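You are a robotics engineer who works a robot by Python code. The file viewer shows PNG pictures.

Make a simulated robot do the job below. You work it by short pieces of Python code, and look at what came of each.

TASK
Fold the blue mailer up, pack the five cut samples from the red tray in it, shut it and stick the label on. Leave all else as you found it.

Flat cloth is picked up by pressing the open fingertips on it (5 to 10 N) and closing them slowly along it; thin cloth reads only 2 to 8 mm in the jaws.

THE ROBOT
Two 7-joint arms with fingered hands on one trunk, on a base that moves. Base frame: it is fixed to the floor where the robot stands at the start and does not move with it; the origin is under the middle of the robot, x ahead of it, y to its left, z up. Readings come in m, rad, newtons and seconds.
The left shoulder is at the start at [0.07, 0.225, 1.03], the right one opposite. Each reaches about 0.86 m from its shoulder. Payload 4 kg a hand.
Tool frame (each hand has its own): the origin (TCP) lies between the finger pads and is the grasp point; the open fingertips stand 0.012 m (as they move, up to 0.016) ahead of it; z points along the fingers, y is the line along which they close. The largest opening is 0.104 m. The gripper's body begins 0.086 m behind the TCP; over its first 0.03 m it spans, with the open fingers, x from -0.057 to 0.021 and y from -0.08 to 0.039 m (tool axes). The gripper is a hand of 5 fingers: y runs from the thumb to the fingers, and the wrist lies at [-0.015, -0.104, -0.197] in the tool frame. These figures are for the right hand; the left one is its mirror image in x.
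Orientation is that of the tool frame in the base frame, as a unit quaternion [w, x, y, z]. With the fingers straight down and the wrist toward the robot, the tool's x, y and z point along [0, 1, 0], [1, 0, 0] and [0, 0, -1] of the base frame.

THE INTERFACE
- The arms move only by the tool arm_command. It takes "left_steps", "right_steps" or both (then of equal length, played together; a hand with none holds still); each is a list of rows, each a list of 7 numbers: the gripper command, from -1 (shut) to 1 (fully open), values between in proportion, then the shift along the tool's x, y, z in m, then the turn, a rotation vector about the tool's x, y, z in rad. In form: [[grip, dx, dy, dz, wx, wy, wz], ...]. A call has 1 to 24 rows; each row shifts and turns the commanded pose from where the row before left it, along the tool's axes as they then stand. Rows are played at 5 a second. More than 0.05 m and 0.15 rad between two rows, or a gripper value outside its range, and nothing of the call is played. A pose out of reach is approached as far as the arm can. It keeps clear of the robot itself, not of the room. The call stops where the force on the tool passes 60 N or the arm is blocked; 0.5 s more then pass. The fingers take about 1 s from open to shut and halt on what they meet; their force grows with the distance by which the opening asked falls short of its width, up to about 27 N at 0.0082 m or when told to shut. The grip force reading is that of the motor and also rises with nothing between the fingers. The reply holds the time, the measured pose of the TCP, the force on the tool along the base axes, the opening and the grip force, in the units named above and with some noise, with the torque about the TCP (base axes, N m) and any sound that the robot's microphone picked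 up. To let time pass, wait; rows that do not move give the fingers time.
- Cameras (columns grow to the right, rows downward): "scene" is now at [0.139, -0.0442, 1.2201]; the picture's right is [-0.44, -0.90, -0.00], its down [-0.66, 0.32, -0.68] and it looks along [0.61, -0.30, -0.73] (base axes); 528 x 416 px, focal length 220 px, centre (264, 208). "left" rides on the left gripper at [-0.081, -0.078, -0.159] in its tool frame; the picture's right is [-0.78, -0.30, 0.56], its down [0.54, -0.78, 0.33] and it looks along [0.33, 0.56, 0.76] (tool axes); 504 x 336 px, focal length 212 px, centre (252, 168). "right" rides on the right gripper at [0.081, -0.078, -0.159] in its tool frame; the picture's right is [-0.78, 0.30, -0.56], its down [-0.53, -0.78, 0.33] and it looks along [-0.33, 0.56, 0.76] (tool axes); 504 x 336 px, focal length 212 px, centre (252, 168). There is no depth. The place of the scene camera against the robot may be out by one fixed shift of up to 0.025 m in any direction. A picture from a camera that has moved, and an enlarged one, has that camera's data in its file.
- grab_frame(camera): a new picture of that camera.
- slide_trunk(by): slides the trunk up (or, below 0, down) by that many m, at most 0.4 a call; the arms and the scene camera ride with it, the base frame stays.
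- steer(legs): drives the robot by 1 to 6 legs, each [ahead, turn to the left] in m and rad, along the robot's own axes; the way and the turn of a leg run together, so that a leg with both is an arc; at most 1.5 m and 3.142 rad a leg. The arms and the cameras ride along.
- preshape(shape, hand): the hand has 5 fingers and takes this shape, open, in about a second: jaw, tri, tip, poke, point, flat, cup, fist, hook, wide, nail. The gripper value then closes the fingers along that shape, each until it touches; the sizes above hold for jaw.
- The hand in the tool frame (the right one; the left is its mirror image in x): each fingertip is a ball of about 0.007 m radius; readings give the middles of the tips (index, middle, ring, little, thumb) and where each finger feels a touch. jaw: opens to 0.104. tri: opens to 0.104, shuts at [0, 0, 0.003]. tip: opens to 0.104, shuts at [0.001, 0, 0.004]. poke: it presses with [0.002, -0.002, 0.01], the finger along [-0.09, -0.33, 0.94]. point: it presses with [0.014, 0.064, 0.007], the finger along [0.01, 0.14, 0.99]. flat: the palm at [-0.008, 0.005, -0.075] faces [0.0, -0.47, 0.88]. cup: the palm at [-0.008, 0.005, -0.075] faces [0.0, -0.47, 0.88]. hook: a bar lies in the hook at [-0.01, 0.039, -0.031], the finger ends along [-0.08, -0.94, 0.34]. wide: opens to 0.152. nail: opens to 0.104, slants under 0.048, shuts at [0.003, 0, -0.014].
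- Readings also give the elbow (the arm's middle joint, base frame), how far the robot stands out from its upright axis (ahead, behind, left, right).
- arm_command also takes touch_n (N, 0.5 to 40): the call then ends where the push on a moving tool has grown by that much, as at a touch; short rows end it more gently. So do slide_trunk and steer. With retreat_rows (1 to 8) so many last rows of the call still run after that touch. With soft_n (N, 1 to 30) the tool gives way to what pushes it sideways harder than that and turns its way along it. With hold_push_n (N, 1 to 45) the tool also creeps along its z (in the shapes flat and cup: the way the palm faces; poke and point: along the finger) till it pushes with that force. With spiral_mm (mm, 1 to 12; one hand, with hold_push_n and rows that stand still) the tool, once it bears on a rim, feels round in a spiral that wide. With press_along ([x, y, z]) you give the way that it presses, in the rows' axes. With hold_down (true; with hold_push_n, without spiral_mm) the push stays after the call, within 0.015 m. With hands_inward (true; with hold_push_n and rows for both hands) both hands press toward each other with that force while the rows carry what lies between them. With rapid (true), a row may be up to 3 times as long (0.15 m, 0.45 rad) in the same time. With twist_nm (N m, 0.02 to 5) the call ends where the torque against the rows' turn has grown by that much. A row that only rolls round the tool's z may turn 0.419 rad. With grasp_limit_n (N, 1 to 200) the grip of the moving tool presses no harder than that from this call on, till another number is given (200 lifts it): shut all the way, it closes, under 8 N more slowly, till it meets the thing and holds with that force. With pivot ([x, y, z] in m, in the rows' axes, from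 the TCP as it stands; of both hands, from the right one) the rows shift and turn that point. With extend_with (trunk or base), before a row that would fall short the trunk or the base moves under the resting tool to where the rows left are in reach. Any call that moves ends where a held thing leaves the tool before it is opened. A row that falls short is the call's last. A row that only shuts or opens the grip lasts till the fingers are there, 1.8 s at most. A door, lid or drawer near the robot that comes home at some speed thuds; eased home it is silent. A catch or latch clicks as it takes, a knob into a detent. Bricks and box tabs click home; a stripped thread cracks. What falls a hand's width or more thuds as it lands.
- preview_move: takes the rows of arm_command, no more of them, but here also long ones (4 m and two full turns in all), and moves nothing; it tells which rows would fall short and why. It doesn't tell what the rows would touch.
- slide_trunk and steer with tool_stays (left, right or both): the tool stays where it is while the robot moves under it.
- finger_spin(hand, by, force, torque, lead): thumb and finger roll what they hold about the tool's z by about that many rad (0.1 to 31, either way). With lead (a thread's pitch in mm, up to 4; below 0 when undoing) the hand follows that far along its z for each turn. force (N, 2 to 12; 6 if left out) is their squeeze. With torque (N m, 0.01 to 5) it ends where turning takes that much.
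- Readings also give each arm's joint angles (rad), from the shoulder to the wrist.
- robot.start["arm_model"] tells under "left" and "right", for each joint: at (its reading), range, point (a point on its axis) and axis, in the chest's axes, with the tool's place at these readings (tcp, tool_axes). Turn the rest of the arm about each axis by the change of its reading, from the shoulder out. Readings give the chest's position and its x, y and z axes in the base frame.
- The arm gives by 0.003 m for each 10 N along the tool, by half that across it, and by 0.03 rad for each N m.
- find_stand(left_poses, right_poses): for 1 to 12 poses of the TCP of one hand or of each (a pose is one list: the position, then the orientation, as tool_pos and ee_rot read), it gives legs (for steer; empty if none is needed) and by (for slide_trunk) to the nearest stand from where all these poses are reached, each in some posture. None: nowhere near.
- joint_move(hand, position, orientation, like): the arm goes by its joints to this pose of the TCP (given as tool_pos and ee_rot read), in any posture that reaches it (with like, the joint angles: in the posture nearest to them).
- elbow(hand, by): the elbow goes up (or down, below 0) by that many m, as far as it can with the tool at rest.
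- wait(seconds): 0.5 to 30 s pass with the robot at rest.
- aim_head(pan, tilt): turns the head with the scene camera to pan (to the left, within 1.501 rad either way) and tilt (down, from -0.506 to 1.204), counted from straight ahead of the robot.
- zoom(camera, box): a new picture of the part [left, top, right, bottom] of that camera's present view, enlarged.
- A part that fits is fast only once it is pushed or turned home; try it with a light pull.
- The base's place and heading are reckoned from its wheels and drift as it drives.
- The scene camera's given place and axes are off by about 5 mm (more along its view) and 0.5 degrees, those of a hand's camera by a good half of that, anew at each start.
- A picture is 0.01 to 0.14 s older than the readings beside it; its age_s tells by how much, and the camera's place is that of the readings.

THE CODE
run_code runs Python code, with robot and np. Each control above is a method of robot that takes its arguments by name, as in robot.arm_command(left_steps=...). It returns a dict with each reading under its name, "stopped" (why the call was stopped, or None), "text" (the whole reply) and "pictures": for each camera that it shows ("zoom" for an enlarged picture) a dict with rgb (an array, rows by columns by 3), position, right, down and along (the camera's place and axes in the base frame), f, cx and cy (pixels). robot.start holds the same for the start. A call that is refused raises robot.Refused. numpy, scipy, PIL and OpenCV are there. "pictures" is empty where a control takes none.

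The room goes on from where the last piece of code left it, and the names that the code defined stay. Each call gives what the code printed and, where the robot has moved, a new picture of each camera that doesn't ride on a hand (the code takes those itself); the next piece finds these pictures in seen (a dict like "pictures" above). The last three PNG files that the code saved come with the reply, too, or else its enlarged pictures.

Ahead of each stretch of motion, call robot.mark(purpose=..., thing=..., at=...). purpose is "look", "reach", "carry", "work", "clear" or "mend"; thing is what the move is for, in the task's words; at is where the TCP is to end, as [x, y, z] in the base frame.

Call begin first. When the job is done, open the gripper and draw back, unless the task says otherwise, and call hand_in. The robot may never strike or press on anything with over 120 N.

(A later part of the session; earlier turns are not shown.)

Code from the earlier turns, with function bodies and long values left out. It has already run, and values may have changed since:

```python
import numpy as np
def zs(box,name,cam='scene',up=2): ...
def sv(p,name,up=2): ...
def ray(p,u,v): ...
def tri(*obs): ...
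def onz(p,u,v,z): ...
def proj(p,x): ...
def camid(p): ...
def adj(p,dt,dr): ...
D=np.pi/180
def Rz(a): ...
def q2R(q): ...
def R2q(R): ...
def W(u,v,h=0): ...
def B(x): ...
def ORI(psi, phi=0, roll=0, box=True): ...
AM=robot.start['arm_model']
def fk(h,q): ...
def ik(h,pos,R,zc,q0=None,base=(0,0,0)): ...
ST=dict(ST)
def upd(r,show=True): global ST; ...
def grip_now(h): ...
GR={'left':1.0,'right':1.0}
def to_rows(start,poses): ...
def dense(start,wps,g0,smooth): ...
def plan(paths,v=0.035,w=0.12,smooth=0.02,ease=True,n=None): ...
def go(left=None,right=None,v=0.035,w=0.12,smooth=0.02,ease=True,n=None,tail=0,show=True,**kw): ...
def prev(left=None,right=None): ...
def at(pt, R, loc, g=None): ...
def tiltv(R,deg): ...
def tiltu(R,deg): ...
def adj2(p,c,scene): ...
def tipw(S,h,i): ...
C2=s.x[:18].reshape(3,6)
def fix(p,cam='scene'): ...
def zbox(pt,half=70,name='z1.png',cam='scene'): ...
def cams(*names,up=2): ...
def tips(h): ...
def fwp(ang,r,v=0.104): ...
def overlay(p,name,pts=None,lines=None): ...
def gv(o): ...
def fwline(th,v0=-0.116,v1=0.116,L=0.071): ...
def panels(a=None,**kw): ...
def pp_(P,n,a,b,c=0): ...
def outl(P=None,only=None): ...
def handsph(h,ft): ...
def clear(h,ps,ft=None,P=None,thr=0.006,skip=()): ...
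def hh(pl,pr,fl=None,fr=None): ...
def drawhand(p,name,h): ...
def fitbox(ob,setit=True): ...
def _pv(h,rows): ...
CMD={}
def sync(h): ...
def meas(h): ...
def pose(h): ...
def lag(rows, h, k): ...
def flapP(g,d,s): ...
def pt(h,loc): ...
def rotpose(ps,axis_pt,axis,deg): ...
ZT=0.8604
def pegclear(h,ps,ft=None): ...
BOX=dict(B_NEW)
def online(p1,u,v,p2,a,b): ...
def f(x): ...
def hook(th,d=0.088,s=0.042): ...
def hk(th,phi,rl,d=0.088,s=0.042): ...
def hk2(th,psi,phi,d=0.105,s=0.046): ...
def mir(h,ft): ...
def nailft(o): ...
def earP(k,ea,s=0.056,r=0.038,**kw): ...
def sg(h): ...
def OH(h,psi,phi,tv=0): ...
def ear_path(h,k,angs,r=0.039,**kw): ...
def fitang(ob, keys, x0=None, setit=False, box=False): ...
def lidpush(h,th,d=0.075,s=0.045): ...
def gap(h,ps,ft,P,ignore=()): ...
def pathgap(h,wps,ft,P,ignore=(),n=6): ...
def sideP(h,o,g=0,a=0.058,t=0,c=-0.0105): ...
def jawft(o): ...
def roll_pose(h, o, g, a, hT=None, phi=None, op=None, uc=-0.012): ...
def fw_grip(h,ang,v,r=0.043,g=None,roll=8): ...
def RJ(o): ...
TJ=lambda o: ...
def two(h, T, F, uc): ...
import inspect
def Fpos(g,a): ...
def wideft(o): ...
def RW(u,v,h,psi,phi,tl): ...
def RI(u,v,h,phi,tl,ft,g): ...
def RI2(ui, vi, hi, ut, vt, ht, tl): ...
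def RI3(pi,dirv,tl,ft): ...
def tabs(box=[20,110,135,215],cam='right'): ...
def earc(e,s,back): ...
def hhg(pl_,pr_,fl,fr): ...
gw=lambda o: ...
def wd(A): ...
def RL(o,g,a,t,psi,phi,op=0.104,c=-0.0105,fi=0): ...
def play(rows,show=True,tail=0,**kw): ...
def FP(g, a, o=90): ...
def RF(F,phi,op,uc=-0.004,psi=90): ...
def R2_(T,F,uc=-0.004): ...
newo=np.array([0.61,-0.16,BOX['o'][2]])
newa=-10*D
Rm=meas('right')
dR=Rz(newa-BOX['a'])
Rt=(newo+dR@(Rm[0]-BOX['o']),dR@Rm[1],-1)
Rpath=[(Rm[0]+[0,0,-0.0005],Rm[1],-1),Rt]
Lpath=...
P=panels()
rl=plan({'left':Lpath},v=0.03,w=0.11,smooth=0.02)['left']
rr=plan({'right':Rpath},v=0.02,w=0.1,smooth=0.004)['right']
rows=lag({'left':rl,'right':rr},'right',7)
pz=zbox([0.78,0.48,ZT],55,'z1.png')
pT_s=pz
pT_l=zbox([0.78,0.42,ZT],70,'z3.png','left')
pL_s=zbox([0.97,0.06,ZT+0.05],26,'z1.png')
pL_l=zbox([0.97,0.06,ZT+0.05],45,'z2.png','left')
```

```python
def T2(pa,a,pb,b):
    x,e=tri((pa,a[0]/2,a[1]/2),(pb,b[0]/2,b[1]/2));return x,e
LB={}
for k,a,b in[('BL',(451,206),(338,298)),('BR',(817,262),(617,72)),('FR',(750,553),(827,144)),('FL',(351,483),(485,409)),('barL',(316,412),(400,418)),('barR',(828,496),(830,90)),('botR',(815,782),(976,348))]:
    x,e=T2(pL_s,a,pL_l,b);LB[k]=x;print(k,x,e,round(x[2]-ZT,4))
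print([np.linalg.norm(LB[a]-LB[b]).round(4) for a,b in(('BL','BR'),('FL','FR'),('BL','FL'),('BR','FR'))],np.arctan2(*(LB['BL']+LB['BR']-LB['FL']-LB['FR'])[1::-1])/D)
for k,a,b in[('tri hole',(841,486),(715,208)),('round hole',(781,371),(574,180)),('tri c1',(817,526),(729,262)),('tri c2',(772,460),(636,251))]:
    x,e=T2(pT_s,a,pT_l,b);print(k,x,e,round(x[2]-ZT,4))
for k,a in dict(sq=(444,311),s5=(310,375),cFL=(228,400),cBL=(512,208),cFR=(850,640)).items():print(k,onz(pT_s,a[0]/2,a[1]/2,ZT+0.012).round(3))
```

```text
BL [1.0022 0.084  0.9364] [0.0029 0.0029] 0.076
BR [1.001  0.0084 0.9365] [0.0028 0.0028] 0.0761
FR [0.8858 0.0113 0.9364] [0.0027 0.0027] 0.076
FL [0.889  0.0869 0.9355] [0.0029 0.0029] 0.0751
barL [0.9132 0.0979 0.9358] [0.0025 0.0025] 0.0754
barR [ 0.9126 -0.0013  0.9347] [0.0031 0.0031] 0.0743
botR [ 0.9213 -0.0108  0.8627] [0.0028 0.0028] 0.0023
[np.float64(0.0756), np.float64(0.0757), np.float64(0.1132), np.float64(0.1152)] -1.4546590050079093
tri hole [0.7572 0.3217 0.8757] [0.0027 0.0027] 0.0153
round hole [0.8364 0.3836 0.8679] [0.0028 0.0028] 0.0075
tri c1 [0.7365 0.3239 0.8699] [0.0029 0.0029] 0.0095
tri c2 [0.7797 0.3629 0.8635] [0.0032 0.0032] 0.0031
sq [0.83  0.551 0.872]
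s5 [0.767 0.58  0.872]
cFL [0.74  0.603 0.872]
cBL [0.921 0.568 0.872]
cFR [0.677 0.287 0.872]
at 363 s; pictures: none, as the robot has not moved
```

```python
Rm=meas('right');GR['right']=gw(0.006)
Rpath=[(Rm[0]+[0,0,0.012],Rm[1],gw(0.04)),(W(-0.008,-0.116,0.105),ORI(90,5),gw(0.05)),(W(-0.07,-0.16,0.135),ORI(85,15),gw(0.06)),(np.array([0.42,-0.36,1.01]),ORI(80,28),gw(0.07))]
print(pathgap('right',Rpath,RJ(0.045),panels()))
robot.mark(purpose='clear',thing='folded mailer',at=Rpath[-1][0].round(3).tolist())
r=go(right=Rpath,v=0.024,smooth=0.015)
robot.mark(purpose='reach',thing='cut samples in the red tray',at=[0.67,0.26,1.03])
r=upd(robot.steer(legs=[[0.17,0]]));CMD.clear()
print(r['robot x, y, heading'],r['chest position'])
pl,ps=cams('left','scene');pz=zbox([0.79,0.46,ZT],65,'z1.png')
```

```text
[(14, 'iR/idx'), (27, 'sR/mid'), (55, 'sR/mid')]
t 365.4 stopped: None
  left box [-0.1821  0.3948  0.167 ] F [0.2, 1.3, 0.5] T [-0.04, -0.01, 0.02] op 0.0864 ff 0.2 q [ 2.    1.28 -2.17  2.42  0.44 -1.06  1.52]
  right box [-0.1522 -0.2312  0.1461] F [0.3, 1.1, 0.1] T [-0.02, 0.03, -0.02] op 0.0692 ff 0.1 q [ 1.65  1.64 -1.86  1.75 -0.43  1.06  1.57]
   > right joints allow a turn about the tool's z of: [1.047, -5.061]
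t 367.2 stopped: None
  left box [-0.0108  0.4237  0.1652] F [0.1, 1.1, 0.9] T [0.0, 0.01, -0.01] op 0.0864 ff 0.1 q [ 2.    1.28 -2.17  2.42  0.44 -1.06  1.52]
  right box [ 0.0199 -0.2014  0.1448] F [0.1, -0.5, 0.4] T [-0.03, 0.01, 0.03] op 0.0692 ff 0.0 q [ 1.65  1.64 -1.87  1.74 -0.43  1.07  1.56]
[0.169, -0.001, -0.005] [0.1754, 0.0011, 1.2062]
at 367 s; pictures: scene, left.png, scene.png, z1.png
```

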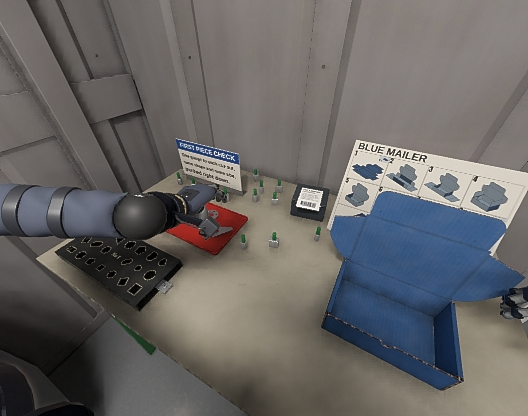

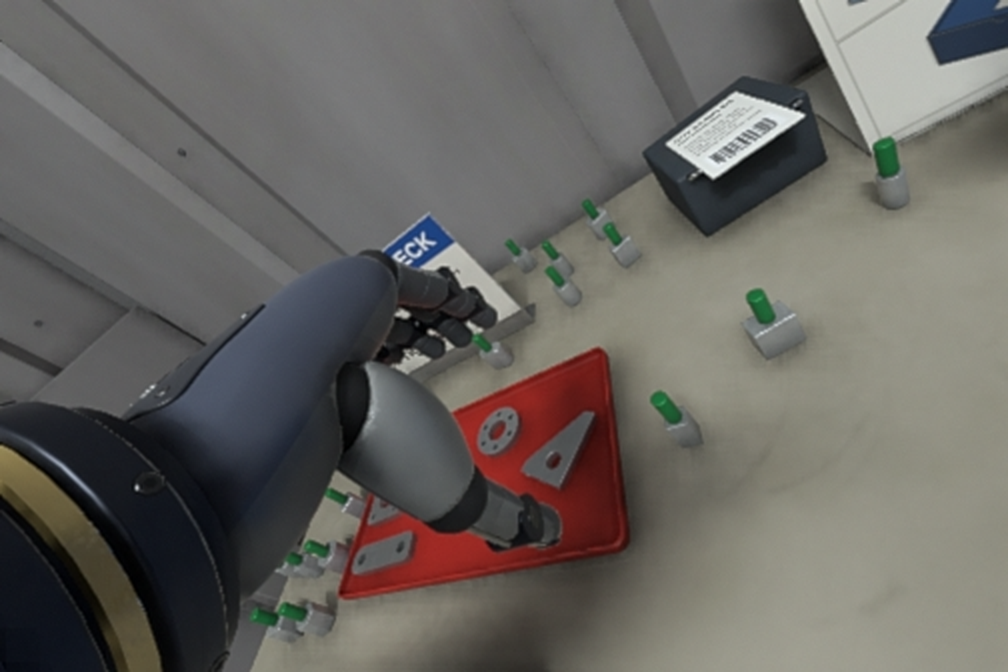

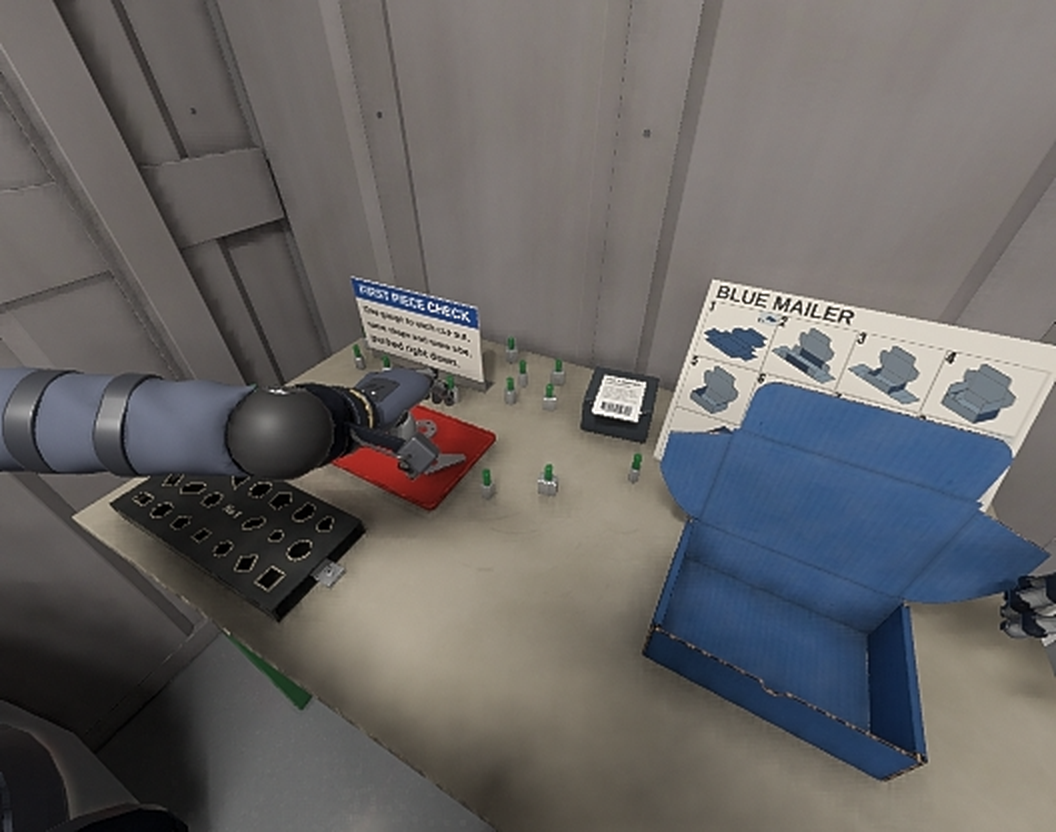

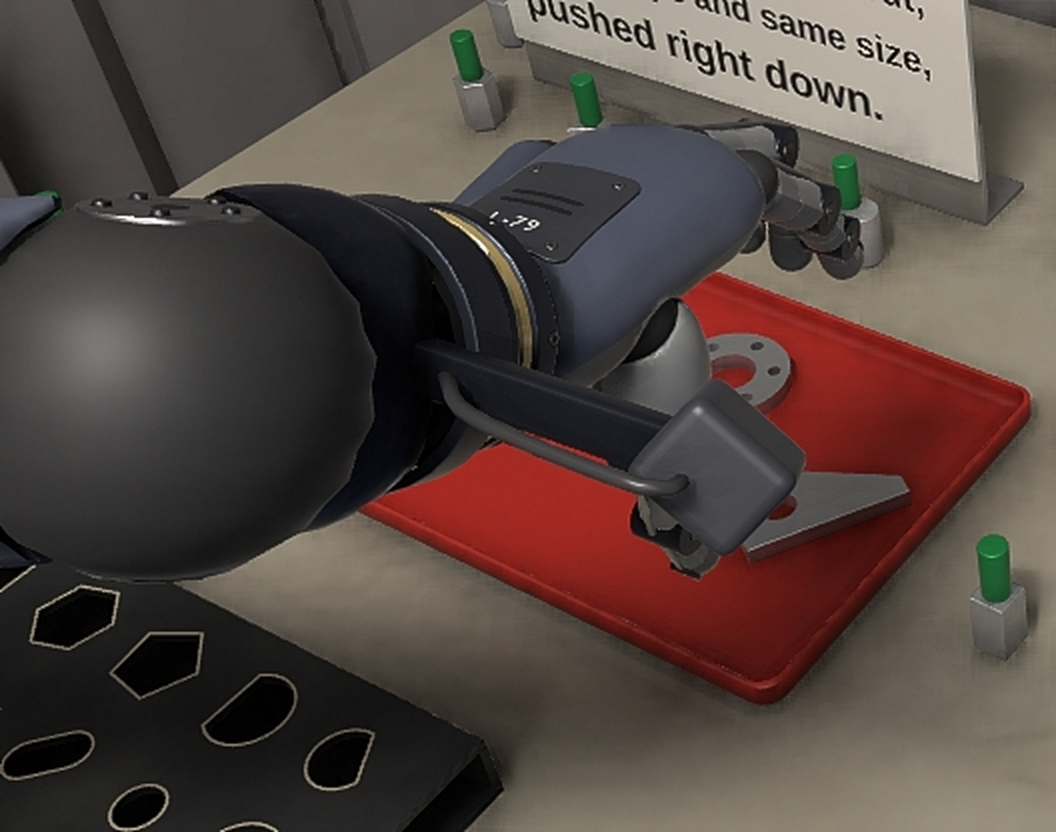

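```python
BASE=(0.1754,0.001,0);sh=np.array(AM['right']['point'][1])+[0.1754,0.001,1.206]
pT_l2=zbox([0.79,0.34,ZT],48,'z1.png','left');pT_l3=zbox([0.79,0.57,ZT],36,'z2.png','left');pB=zbox(W(0,0,0.06),100,'z3.png');pT_s2=pz
overlay(pB,'z3.png',lines=outl(panels()))
```

```text
at 367 s; pictures: z1.png, z2.png, z3.png
```

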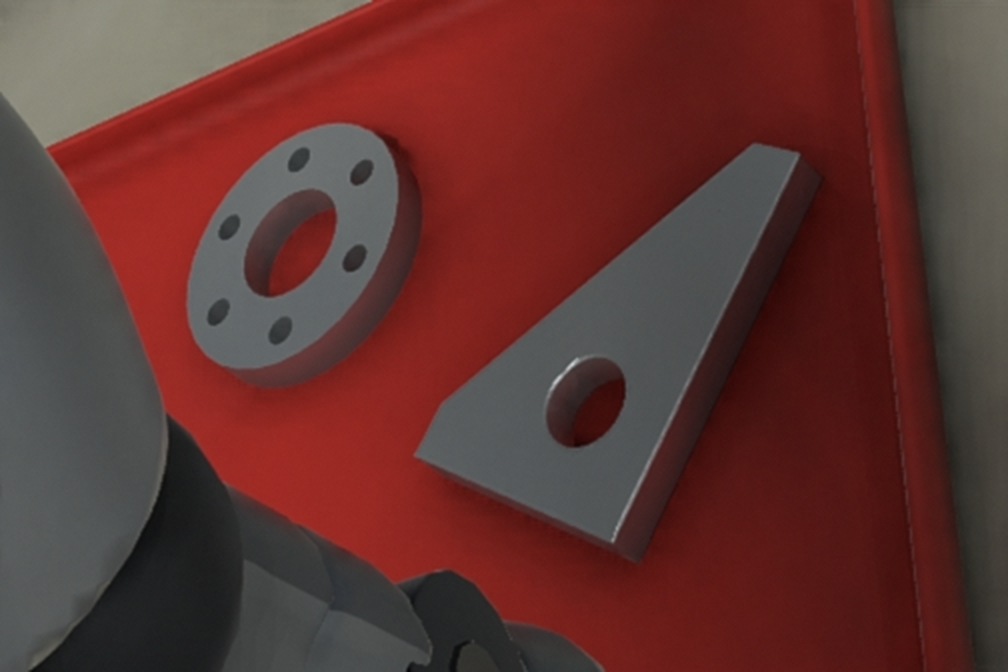

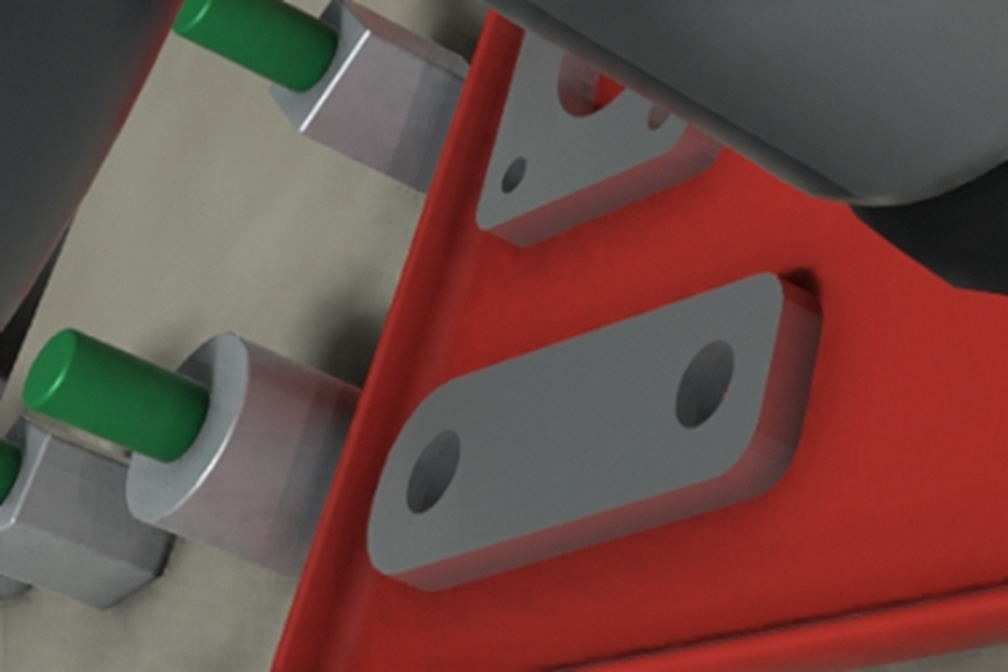

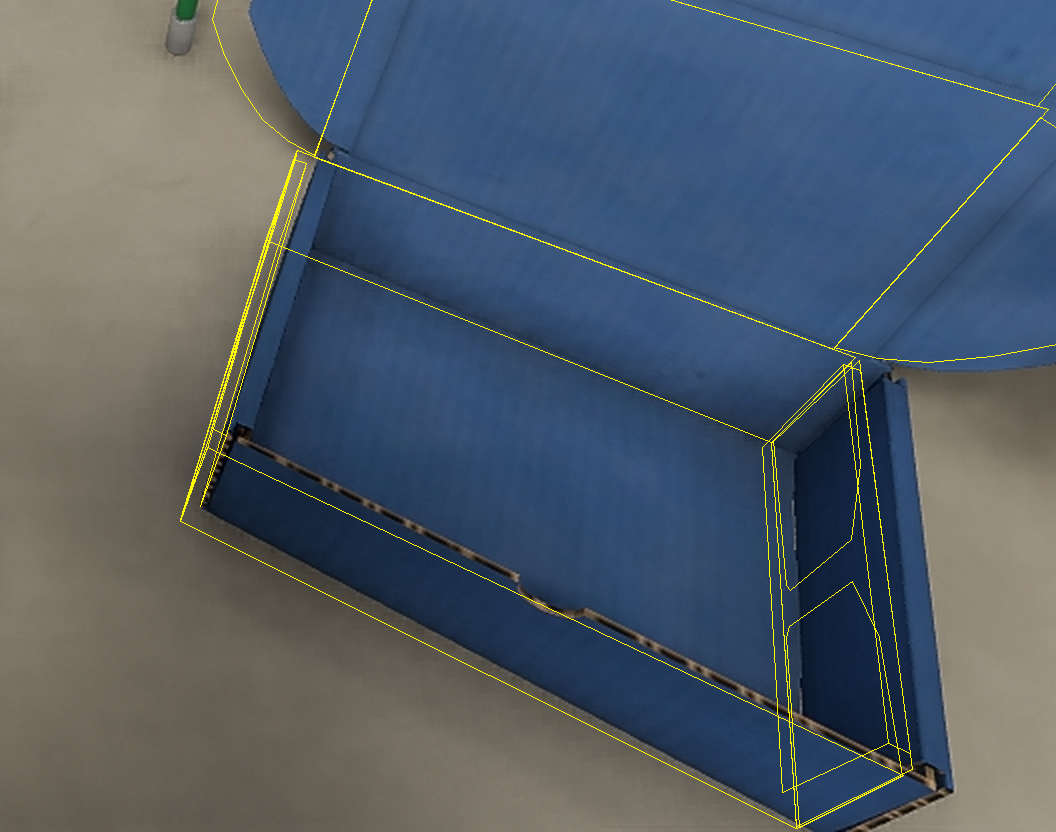

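```python
pL_s2=zbox([0.95,0.04,ZT+0.05],30,'z1.png');pL_l2=zbox([0.95,0.04,ZT+0.05],55,'z2.png','left')
zl=ZT+0.076
for nm,p,pts in(('scene old',pL_s,[(451,206),(817,262),(750,553),(351,483)]),('left old',pL_l,[(338,298),(617,72),(827,144),(485,409)])):
    print(nm,[onz(p,u/2,v/2,zl)[:2].round(4).tolist() for u,v in pts])
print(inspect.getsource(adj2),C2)
```

```text
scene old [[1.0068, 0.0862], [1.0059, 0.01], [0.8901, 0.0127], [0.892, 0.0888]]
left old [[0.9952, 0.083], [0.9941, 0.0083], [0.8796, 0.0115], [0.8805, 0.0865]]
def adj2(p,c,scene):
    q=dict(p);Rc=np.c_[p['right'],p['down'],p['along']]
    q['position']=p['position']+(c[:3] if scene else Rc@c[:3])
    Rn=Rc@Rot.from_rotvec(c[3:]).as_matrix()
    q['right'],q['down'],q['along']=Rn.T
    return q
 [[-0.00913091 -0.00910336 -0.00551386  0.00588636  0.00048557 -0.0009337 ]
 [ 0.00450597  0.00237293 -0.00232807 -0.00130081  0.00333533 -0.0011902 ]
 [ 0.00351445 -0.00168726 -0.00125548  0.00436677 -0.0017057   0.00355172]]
at 367 s; pictures: z1.png, z2.png
```

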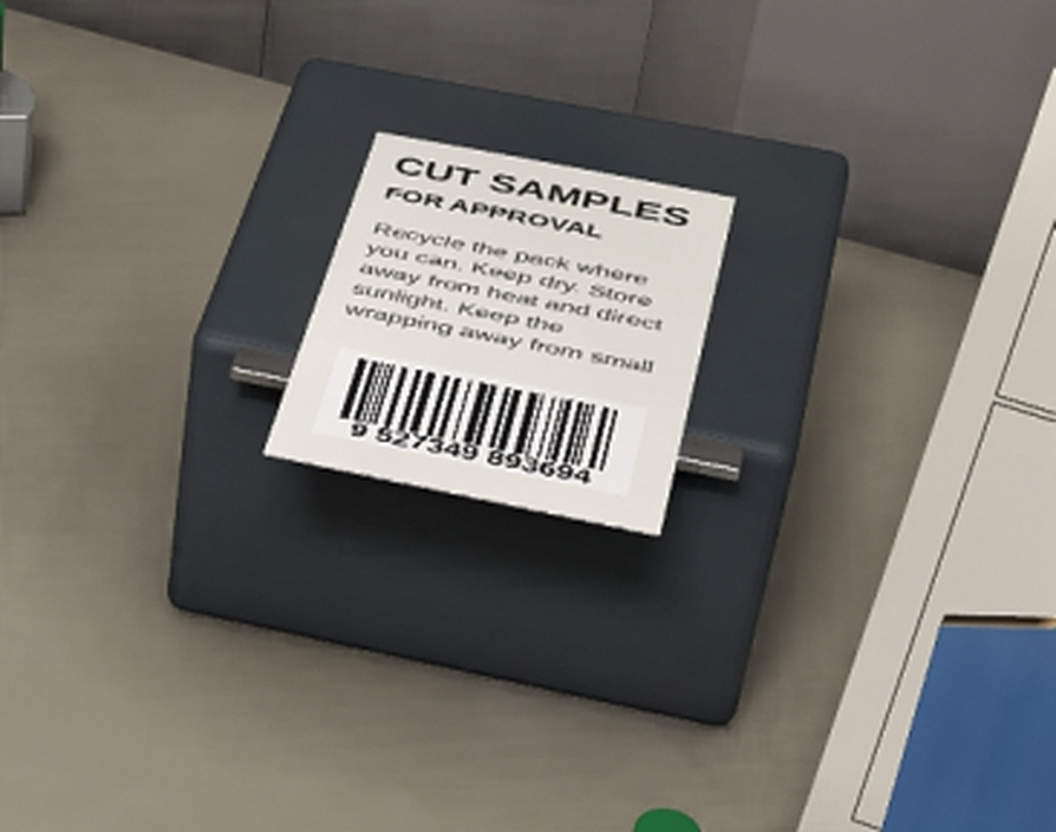

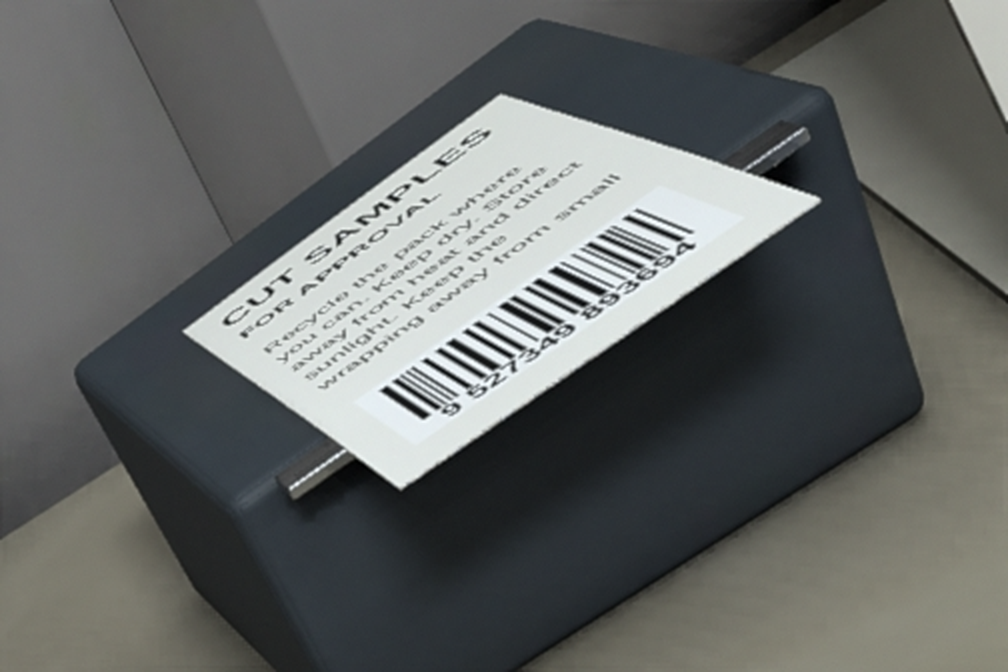

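```python
LO={'so':(pL_s,[(451,206),(817,262),(750,553),(351,483)]),'lo':(pL_l,[(338,298),(617,72),(827,144),(485,409)]),
'sn':(pL_s2,[(377,132),(736,199),(659,536),(263,454)]),'ln':(pL_l2,[(182,332),(501,95),(822,201),(402,489)])}
for nm,(p,pts) in LO.items():print(nm,[onz(p,u/2,v/2,zl)[:2].round(4).tolist() for u,v in pts])
for i in range(4):print(T2(pL_s2,LO['sn'][1][i],pL_l2,LO['ln'][1][i]),T2(pL_l,LO['lo'][1][i],pL_l2,LO['ln'][1][i]))
TP={'c1':((817,526),(729,262),(745,549),(613,540)),'tipA':((966,462),(805,89),(902,475),(752,144)),'tipB':((973,478),(824,89),(911,490),(799,152)),'hole':((841,486),(715,208),None,(585,402)),'c2':((772,460),(636,251),None,(415,455))}
for z in(0.010,0.014):
  for k,v in TP.items():print(z,k,[onz(p,a[0]/2,a[1]/2,ZT+z)[:2].round(4).tolist() if a else None for p,a in zip((pT_s,pT_l,pT_s2,pT_l2),v)])
# thickness from the vertical edge
X=onz(pT_l2,613/2,540/2,ZT+0.012)
print([(d,(proj(pT_l2,X-[0,0,d])*2).round()) for d in(0.006,0.008,0.01)],'target 639,562')
```

```text
so [[1.0068, 0.0862], [1.0059, 0.01], [0.8901, 0.0127], [0.892, 0.0888]]
lo [[0.9952, 0.083], [0.9941, 0.0083], [0.8796, 0.0115], [0.8805, 0.0865]]
sn [[1.0077, 0.0859], [1.0053, 0.0097], [0.8904, 0.013], [0.8925, 0.0888]]
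ln [[0.9953, 0.0842], [0.9927, 0.0101], [0.8809, 0.0134], [0.883, 0.0871]]
(array([1.0059, 0.0841, 0.9345]), array([0.0031, 0.0031])) (array([0.9991, 0.083 , 0.9349]), array([0.0006, 0.0006]))
(array([1.0033, 0.0082, 0.9345]), array([0.0031, 0.0031])) (array([0.9961, 0.0083, 0.9353]), array([0.0007, 0.0007]))
(array([0.8873, 0.0121, 0.9355]), array([0.0028, 0.0028])) (array([0.8881, 0.0094, 0.9325]), array([0.0008, 0.0008]))
(array([0.8887, 0.0873, 0.936 ]), array([0.0029, 0.0029])) (array([0.8894, 0.0852, 0.9327]), array([0.0003, 0.0003]))
0.01 c1 [[0.7384, 0.3268], [0.7329, 0.3205], [0.7398, 0.3284], [0.736, 0.3209]]
0.01 tipA [[0.7963, 0.2842], [0.7912, 0.2791], [0.7973, 0.2848], [0.7924, 0.2802]]
0.01 tipB [[0.7869, 0.2776], [0.7846, 0.2728], [0.7903, 0.2777], [0.7857, 0.2727]]
0.01 hole [[0.7656, 0.3278], [0.7622, 0.3216], None, [0.7617, 0.321]]
0.01 c2 [[0.7734, 0.3622], [0.7671, 0.3546], None, [0.769, 0.3554]]
0.014 c1 [[0.7339, 0.3245], [0.7275, 0.3184], [0.7366, 0.3261], [0.7331, 0.3188]]
0.014 tipA [[0.7914, 0.2822], [0.785, 0.2776], [0.7937, 0.2829], [0.7886, 0.2786]]
0.014 tipB [[0.782, 0.2757], [0.7784, 0.2714], [0.7867, 0.2758], [0.7821, 0.2713]]
0.014 hole [[0.7609, 0.3255], [0.7564, 0.3195], None, [0.7584, 0.3189]]
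0.014 c2 [[0.7687, 0.3597], [0.7613, 0.352], None, [0.7656, 0.3527]]
[(0.006, array([635., 556.])), (0.008, array([642., 561.])), (0.01, array([649., 567.]))] target 639,562
at 367 s; pictures: none, as the robot has not moved
```

```python
ZP=ZT+0.0105
def PX(p,pts,z=None):return np.array([onz(p,u/2,v/2,ZP if z is None else z)[:2] for u,v in pts])
def cen(poly):
    x,y=poly.T;x2,y2=np.roll(x,-1),np.roll(y,-1);c=x*y2-x2*y;return np.array([((x+x2)*c).sum(),((y+y2)*c).sum()])/(3*c.sum())
T=PX(pT_l2,[(613,540),(799,152),(752,144),(441,404),(415,455)]);print(T.round(4),cen(T).round(4))
print([round(np.arctan2(*(T[b]-T[a])[::-1])/D,1) for a,b in((0,1),(3,2))])
print('ring',PX(pT_l2,[(299,158),(361,171),(354,257),(280,330),(218,312),(229,226)]).mean(0).round(4),PX(pT_l2,[(345,123),(255,369),(187,290),(398,200)]).round(4))
print('link',PX(pT_l3,[(433,471),(705,384),(450,379),(762,272),(395,574),(725,473)]).round(4))
c=cen(T)+0.002*np.array([np.cos(120*D),np.sin(120*D)])
robot.mark(purpose='reach',thing='triangular cut sample',at=[round(c[0],3),round(c[1],3),round(ZT+0.015,3)])
r=upd(robot.preshape(shape='tri',hand='left'),False);GR['left']=1.0;CMD.pop('left',None);print(ST['left_fingertips'])
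def OW(psi,phi=0):return ORI(psi,phi,box=False)
G=(np.r_[c,ZT+0.05]-OW(30)@[0.0015,0,0],OW(30),gv(0.062))
r=go(left=[(G[0]+[-0.02,-0.012,0.04],OW(26,5),gv(0.07)),G],v=0.028)
print(ST['left_fingertips'])
pl,=cams('left');overlay(pl,'left.png',pts=[np.r_[x,ZP] for x in T])
```

```text
[[0.7356 0.3207]
 [0.7853 0.2725]
 [0.7919 0.28  ]
 [0.7755 0.3484]
 [0.7685 0.355 ]] [0.7674 0.315 ]
[np.float64(-44.1), np.float64(-76.5)]
ring [0.8298 0.3782] [[0.8509 0.3621]
 [0.8048 0.3886]
 [0.8331 0.4048]
 [0.8241 0.3518]]
link [[0.7671 0.57  ]
 [0.7574 0.5088]
 [0.7813 0.5702]
 [0.7701 0.4991]
 [0.7537 0.5745]
 [0.7426 0.5022]]
[[-0.0081, 0.0551, 0.004], [0.0088, 0.0586, 0.0049], [0.025, -0.0072, -0.0518], [0.0372, -0.0075, -0.0552], [-0.0006, -0.0596, 0.0001]]
t 371.5 stopped: None
  left box [0.0722 0.4957 0.0462] F [-0.3, -0.6, -0.3] T [0.01, -0.01, 0.03] op 0.0593 ff 0.0 q [ 1.76  0.88 -2.14  1.75  0.9  -1.09  1.68]
  right box [ 0.0164 -0.2021  0.1455] F [1.5, -1.0, 0.2] T [0.03, 0.01, 0.0] op 0.0692 ff 0.1 q [ 1.65  1.64 -1.87  1.74 -0.42  1.06  1.56]
   > left joints allow a turn about the tool's z of: [0.873, -2.269]
[[-0.0087, 0.0372, 0.0043], [0.0087, 0.0368, 0.0042], [0.0253, -0.0065, -0.0566], [0.0366, -0.0081, -0.0617], [0.0, -0.0371, 0.0028]]
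at 372 s; pictures: scene, left.png
```

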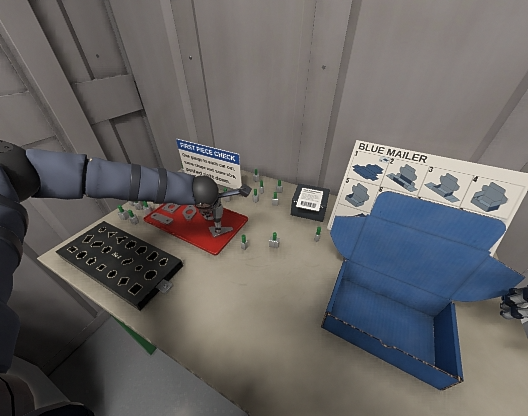

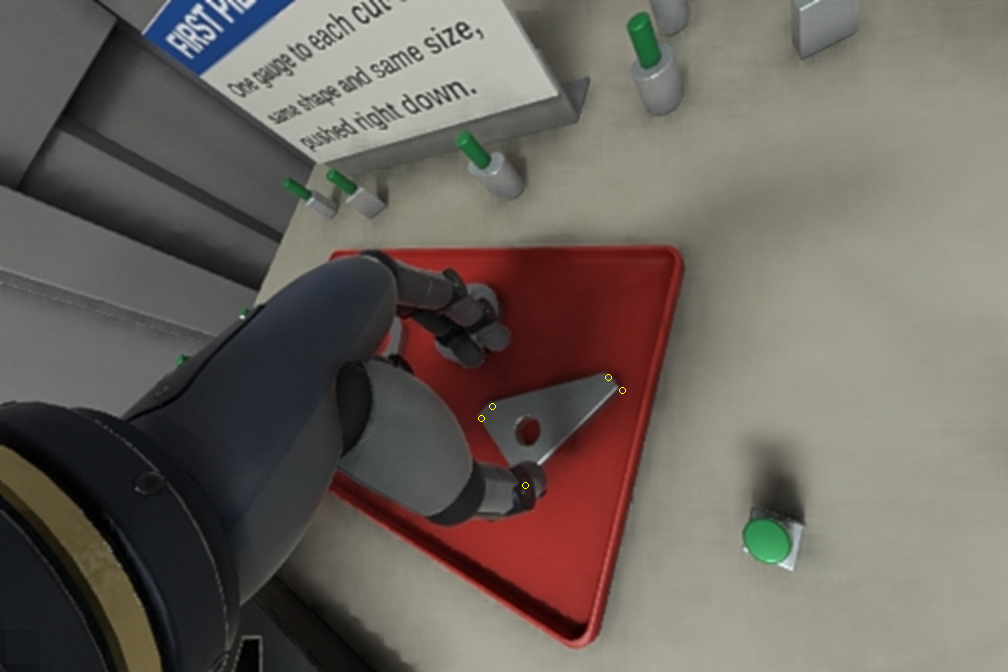

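```python
pT_s3=zbox([0.80,0.48,ZT],48,'z1.png')
G2=(np.r_[G[0][:2]+[0.001,0.001],ZT+0.008],G[1],gv(0.060))
r=go(left=[(np.r_[G2[0][:2],ZT+0.022],G[1],gv(0.060))],n=2,ease=False,show=False)
r=go(left=[G2],n=5,ease=False,touch_n=2.0)
print(meas('left')[0][2]-ZT,pose('left')[0][2]-ZT)
```

```text
t 373.6 stopped: stopped in row 4 (left hand): the force on the tool changed by as much as was asked; the commanded pose now lies on the row's line, as far along as the tool got
  left box [0.0743 0.4973 0.013 ] F [-0.4, 0.2, 0.6] T [-0.04, 0.0, 0.03] op 0.0601 ff 0.1 q [ 1.68  0.86 -2.14  1.71  0.83 -1.05  1.72]
  right box [ 0.0164 -0.2021  0.1455] F [-0.3, -0.1, -0.1] T [-0.01, -0.02, -0.01] op 0.0692 ff 0.0 q [ 1.65  1.64 -1.87  1.74 -0.42  1.06  1.56]
   > left_touch: [-, [0.0127, 0.0356, 0.0123], -, -, -]
   > left joints allow a turn about the tool's z of: [0.698, -2.443]
   > stopped in row 4 (left hand): the force on the tool changed by as much as was asked; the commanded pose now lies on the row's line, as far along as the tool got
0.015999999999999903 0.015747810258146533
at 374 s; pictures: scene, z1.png
```

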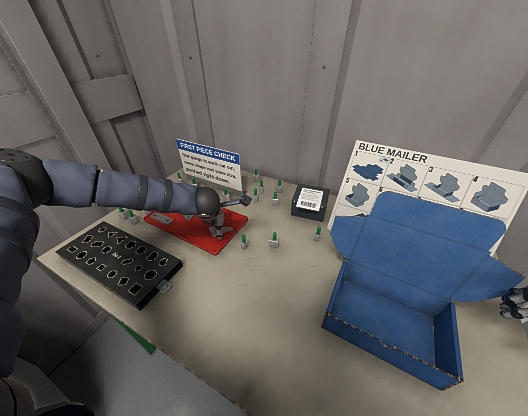

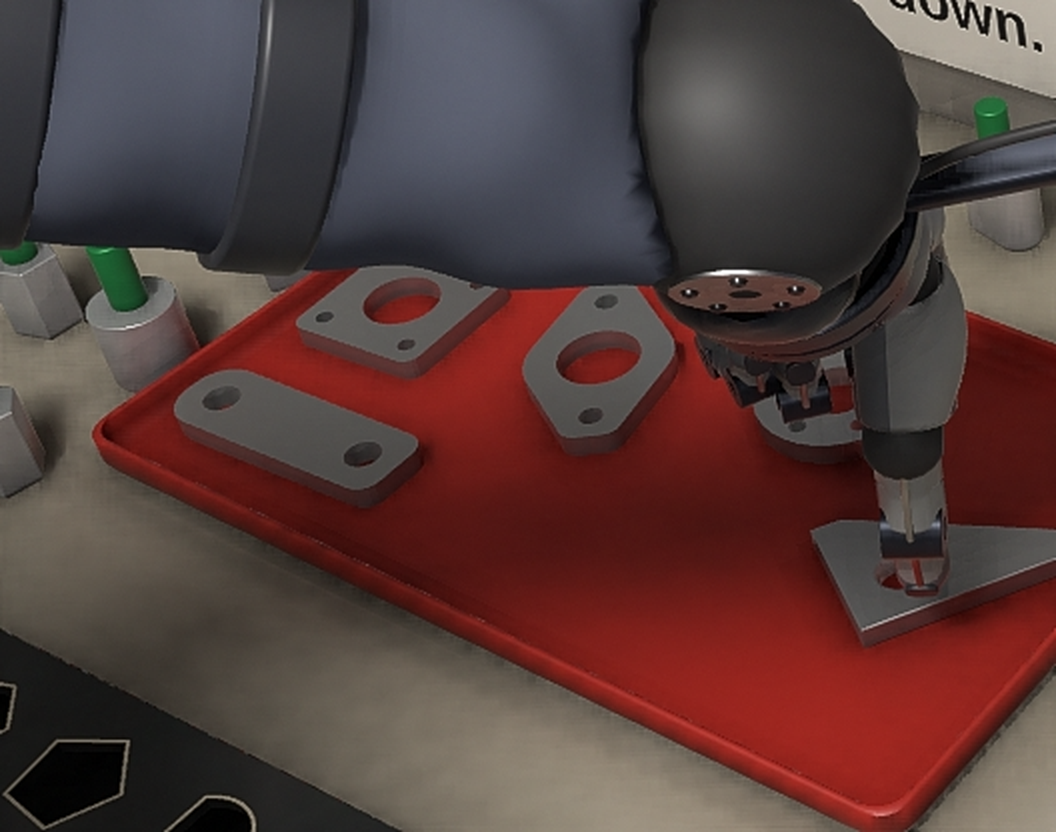

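```python
GR['left']=gv(0.060);p0=pose('left')[0]
Gc=(np.r_[p0[:2],ZT+0.0135],OW(30,1.5),gv(0.05))
rows=plan({'left':[Gc]},n=1,ease=False)['left']+[[-1,0,0,0,0,0,0]]*2
r=play({'left':rows},grasp_limit_n=10)
r=go(left=[(np.r_[p0[:2],ZT+0.045],OW(30,1.5),-1)],n=4,tail=0)
pl,=cams('left')
```

```text
t 374.7 stopped: None
  left box [0.0733 0.496  0.013 ] F [-1.0, -0.5, 4.5] T [-0.07, 0.19, -0.03] op 0.0397 ff 0.1 q [ 1.68  0.86 -2.14  1.72  0.8  -1.06  1.75]
  right box [ 0.0162 -0.2013  0.1463] F [0.2, -0.1, 0.1] T [0.03, -0.02, -0.01] op 0.0692 ff 0.1 q [ 1.65  1.64 -1.87  1.74 -0.42  1.06  1.56]
   > left_mean force: [-1.73, -0.09, 5.1]
   > left_touch: [-, -, -, -, [-0.0036, -0.0381, 0.0121]]
   > right_mean force: [-0.05, -0.19, 0.14]
   > left joints allow a turn about the tool's z of: [0.873, -2.269]
t 376.2 stopped: None
  left box [0.0738 0.4978 0.0422] F [0.4, -0.9, 0.5] T [0.04, -0.02, -0.01] op 0.0127 ff 0.0 q [ 1.73  0.89 -2.12  1.76  0.84 -1.1   1.7 ]
  right box [ 0.0171 -0.2018  0.1458] F [0.0, 0.7, 0.2] T [-0.01, 0.0, 0.01] op 0.0692 ff 0.1 q [ 1.65  1.64 -1.87  1.74 -0.42  1.06  1.56]
   > left joints allow a turn about the tool's z of: [0.873, -2.269]
at 377 s; pictures: scene, left.png
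```

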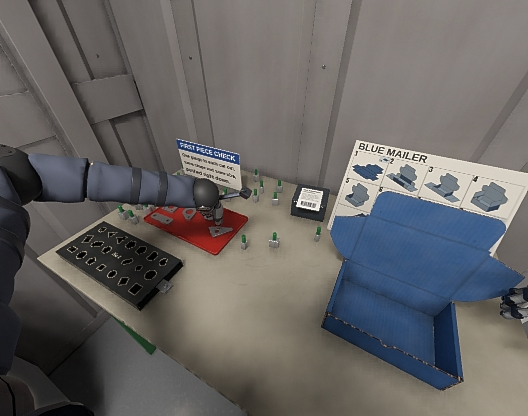

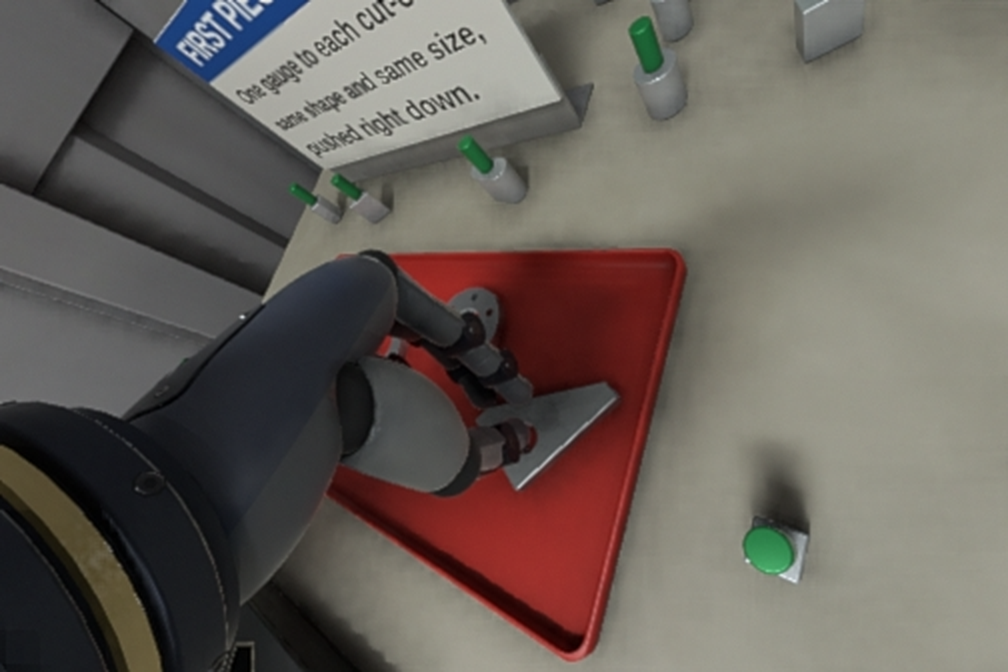

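```python
robot.mark(purpose='mend',thing='triangular cut sample',at=[round(p0[0],3),round(p0[1],3),round(ZT+0.016,3)])
r=go(left=[(np.r_[p0[:2],ZT+0.036],OW(30,0),gv(0.054))],n=3,tail=1,show=False);print(ST['left_opening'])
r=go(left=[(np.r_[p0[:2],ZT+0.0165],OW(30,0),gv(0.054))],n=3,show=False)
r=play({'left':[[-1,0,0,0,0,0,0]]},grasp_limit_n=12)
print(ST['left_fingertips'])
pl,=cams('left')
```

```text
0.0529
t 380.4 stopped: None
  left box [0.0735 0.4969 0.0146] F [1.3, -0.1, 1.1] T [-0.01, -0.05, 0.0] op 0.0292 ff 5.5 q [ 1.66  0.86 -2.13  1.7   0.83 -1.06  1.72]
  right box [ 0.0172 -0.2019  0.1456] F [1.1, -0.1, 0.4] T [-0.02, -0.01, -0.01] op 0.0692 ff 0.1 q [ 1.65  1.63 -1.87  1.74 -0.42  1.06  1.55]
   > left_mean force: [-0.04, -0.25, 0.17]
   > left_touch: [[-0.0076, 0.0092, 0.0056], -, -, -, [0.0017, -0.0237, 0.006]]
   > right_mean force: [-0.06, 0.08, -0.02]
   > left joints allow a turn about the tool's z of: [0.698, -2.269]
[[-0.0084, 0.0145, 0.0043], [0.0092, 0.0228, 0.0038], [0.0254, -0.0063, -0.0562], [0.0355, -0.0075, -0.0623], [0.0, -0.0292, 0.0024]]
at 380 s; pictures: scene, left.png
```

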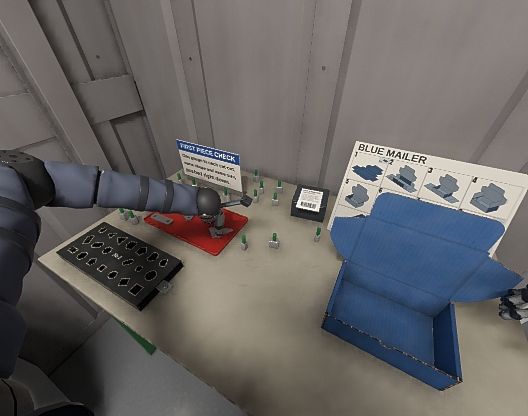

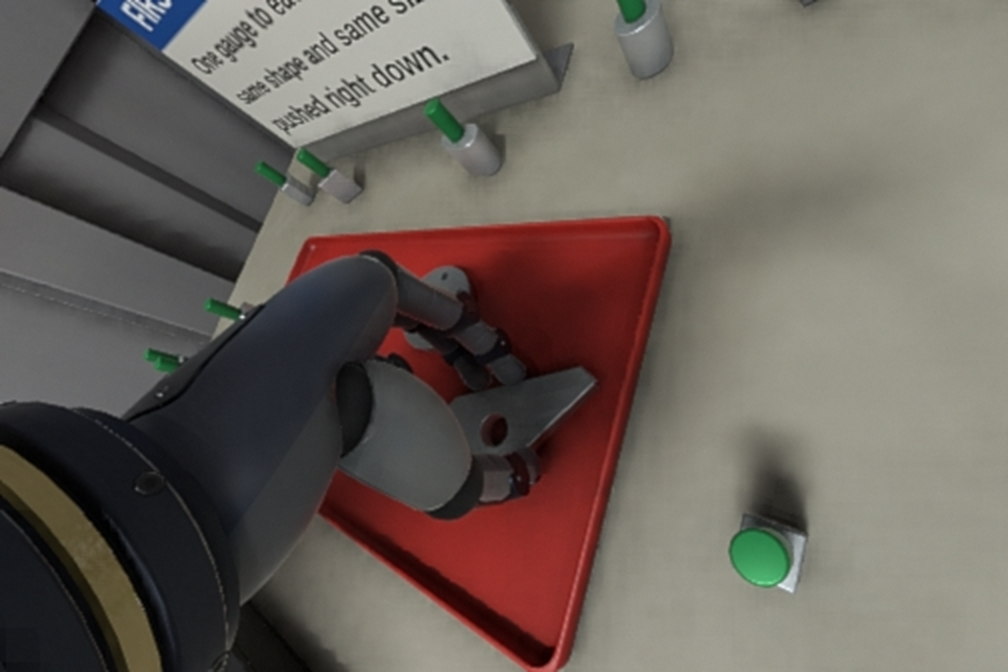

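```python
r=play({'left':[[-1,0,0,0.0015,0,0,0],[-1,0,0,0,0,0,0],[-1,0,0,0,0,0,0]]})
if ST['left_finger_force']>4:
    robot.mark(purpose='carry',thing='triangular cut sample',at=W(0,0.045,0.014).round(3).tolist())
    r=go(left=[(np.r_[p0[:2],ZT+0.05],OW(30,0),-1)],n=4,tail=0)
print(ST['left_fingertips'])
pl,=cams('left');pB=zbox(W(0,-0.01,0.05),100,'z3.png')
```

```text
t 381.1 stopped: None
  left box [0.0743 0.4951 0.0148] F [0.2, -0.6, 3.9] T [-0.03, 0.05, 0.0] op 0.0284 ff 4.6 q [ 1.66  0.86 -2.12  1.7   0.83 -1.06  1.72]
  right box [ 0.0168 -0.2023  0.1456] F [0.0, -0.5, -0.5] T [0.04, 0.0, -0.02] op 0.0692 ff 0.0 q [ 1.65  1.63 -1.87  1.74 -0.42  1.06  1.55]
   > left_mean force: [-0.06, -0.53, 4.35]
   > left_touch: [[-0.0071, 0.01, 0.0071], [0.0097, 0.0155, 0.0065], -, -, [0.0017, -0.0209, 0.0072]]
   > right_mean force: [0.52, -0.15, -0.11]
   > left joints allow a turn about the tool's z of: [0.698, -2.443]
t 382.2 stopped: stopped in row 4 (left hand): the held thing left the tool; the commanded pose is now the measured one
  left box [0.0742 0.4971 0.0283] F [-0.5, -0.3, 0.2] T [0.0, -0.01, -0.02] op 0.0135 ff 0.2 q [ 1.68  0.88 -2.1   1.72  0.85 -1.09  1.69]
  right box [ 0.0172 -0.2013  0.1453] F [0.5, 0.9, -0.3] T [0.05, -0.01, -0.03] op 0.0692 ff 0.0 q [ 1.65  1.63 -1.87  1.74 -0.42  1.06  1.55]
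   > left joints allow a turn about the tool's z of: [0.873, -2.443]
   > stopped in row 4 (left hand): the held thing left the tool; the commanded pose is now the measured one
[[-0.009, 0.0079, 0.0047], [0.0094, 0.0143, 0.0037], [0.025, -0.0069, -0.0553], [0.0363, -0.0084, -0.0617], [0.0002, -0.0174, 0.0039]]
at 382 s; pictures: scene, left.png, z3.png
```

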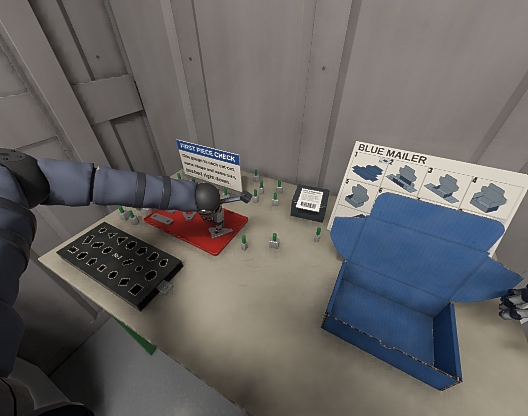

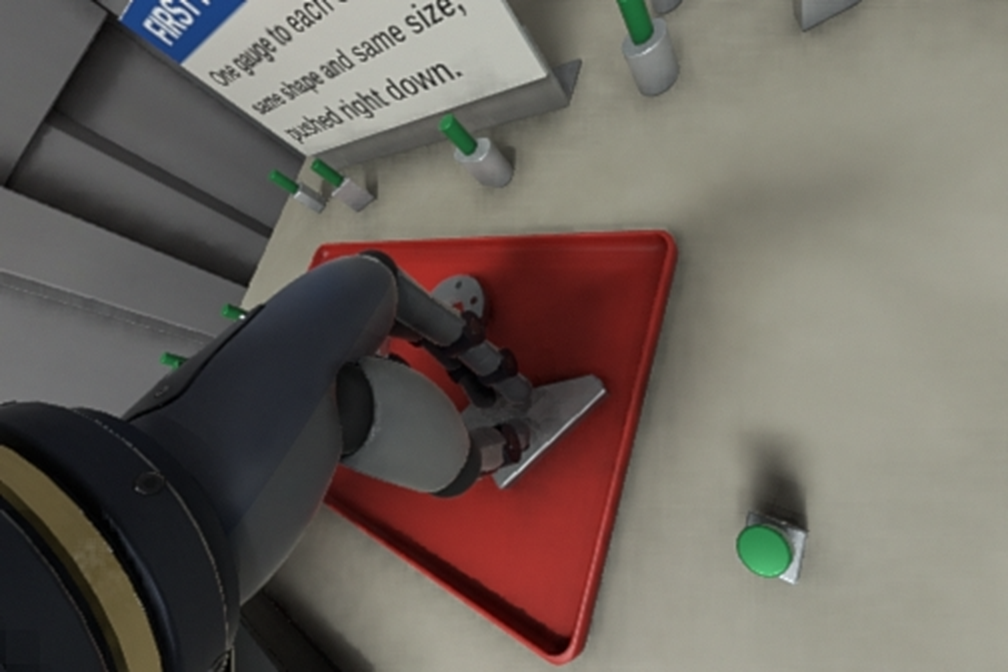

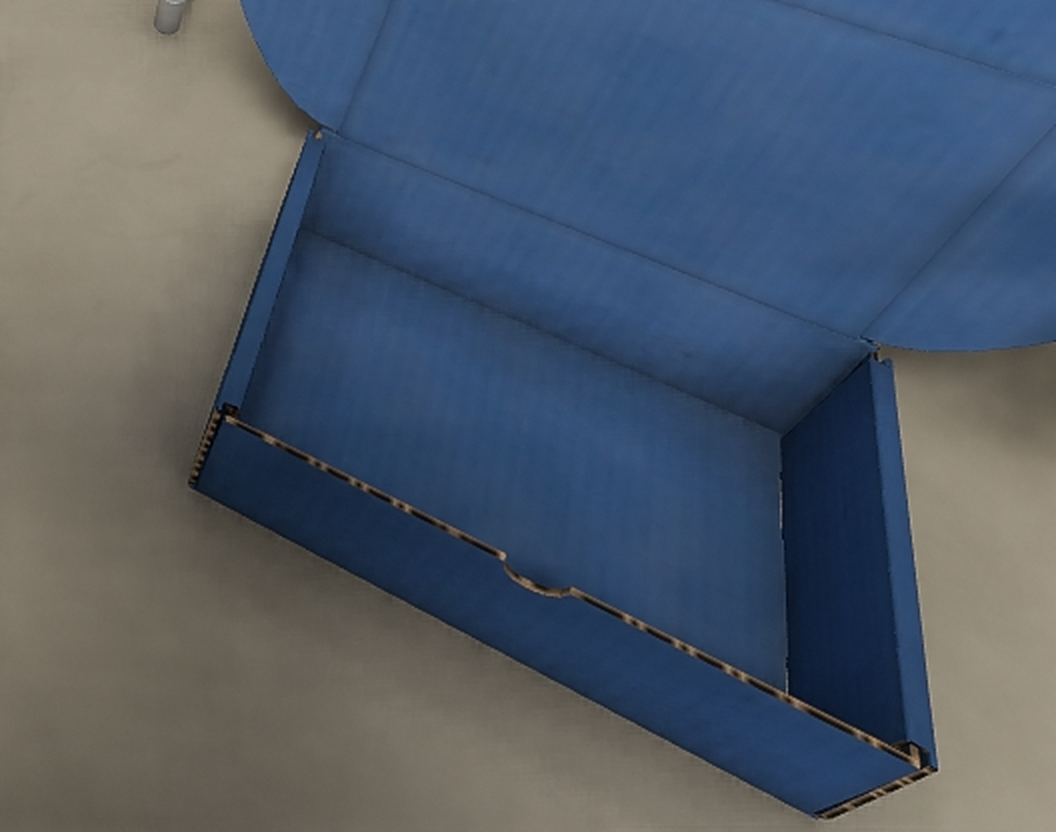

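```python
z=zbox([0.765,0.315,ZP],45,'z1.png','left')
print(PX(pl,[(505,487),(606,392),(597,377)]).round(4))
```

```text
[[0.7347 0.3214]
 [0.7808 0.2738]
 [0.7878 0.2785]]
at 382 s; pictures: z1.png
```

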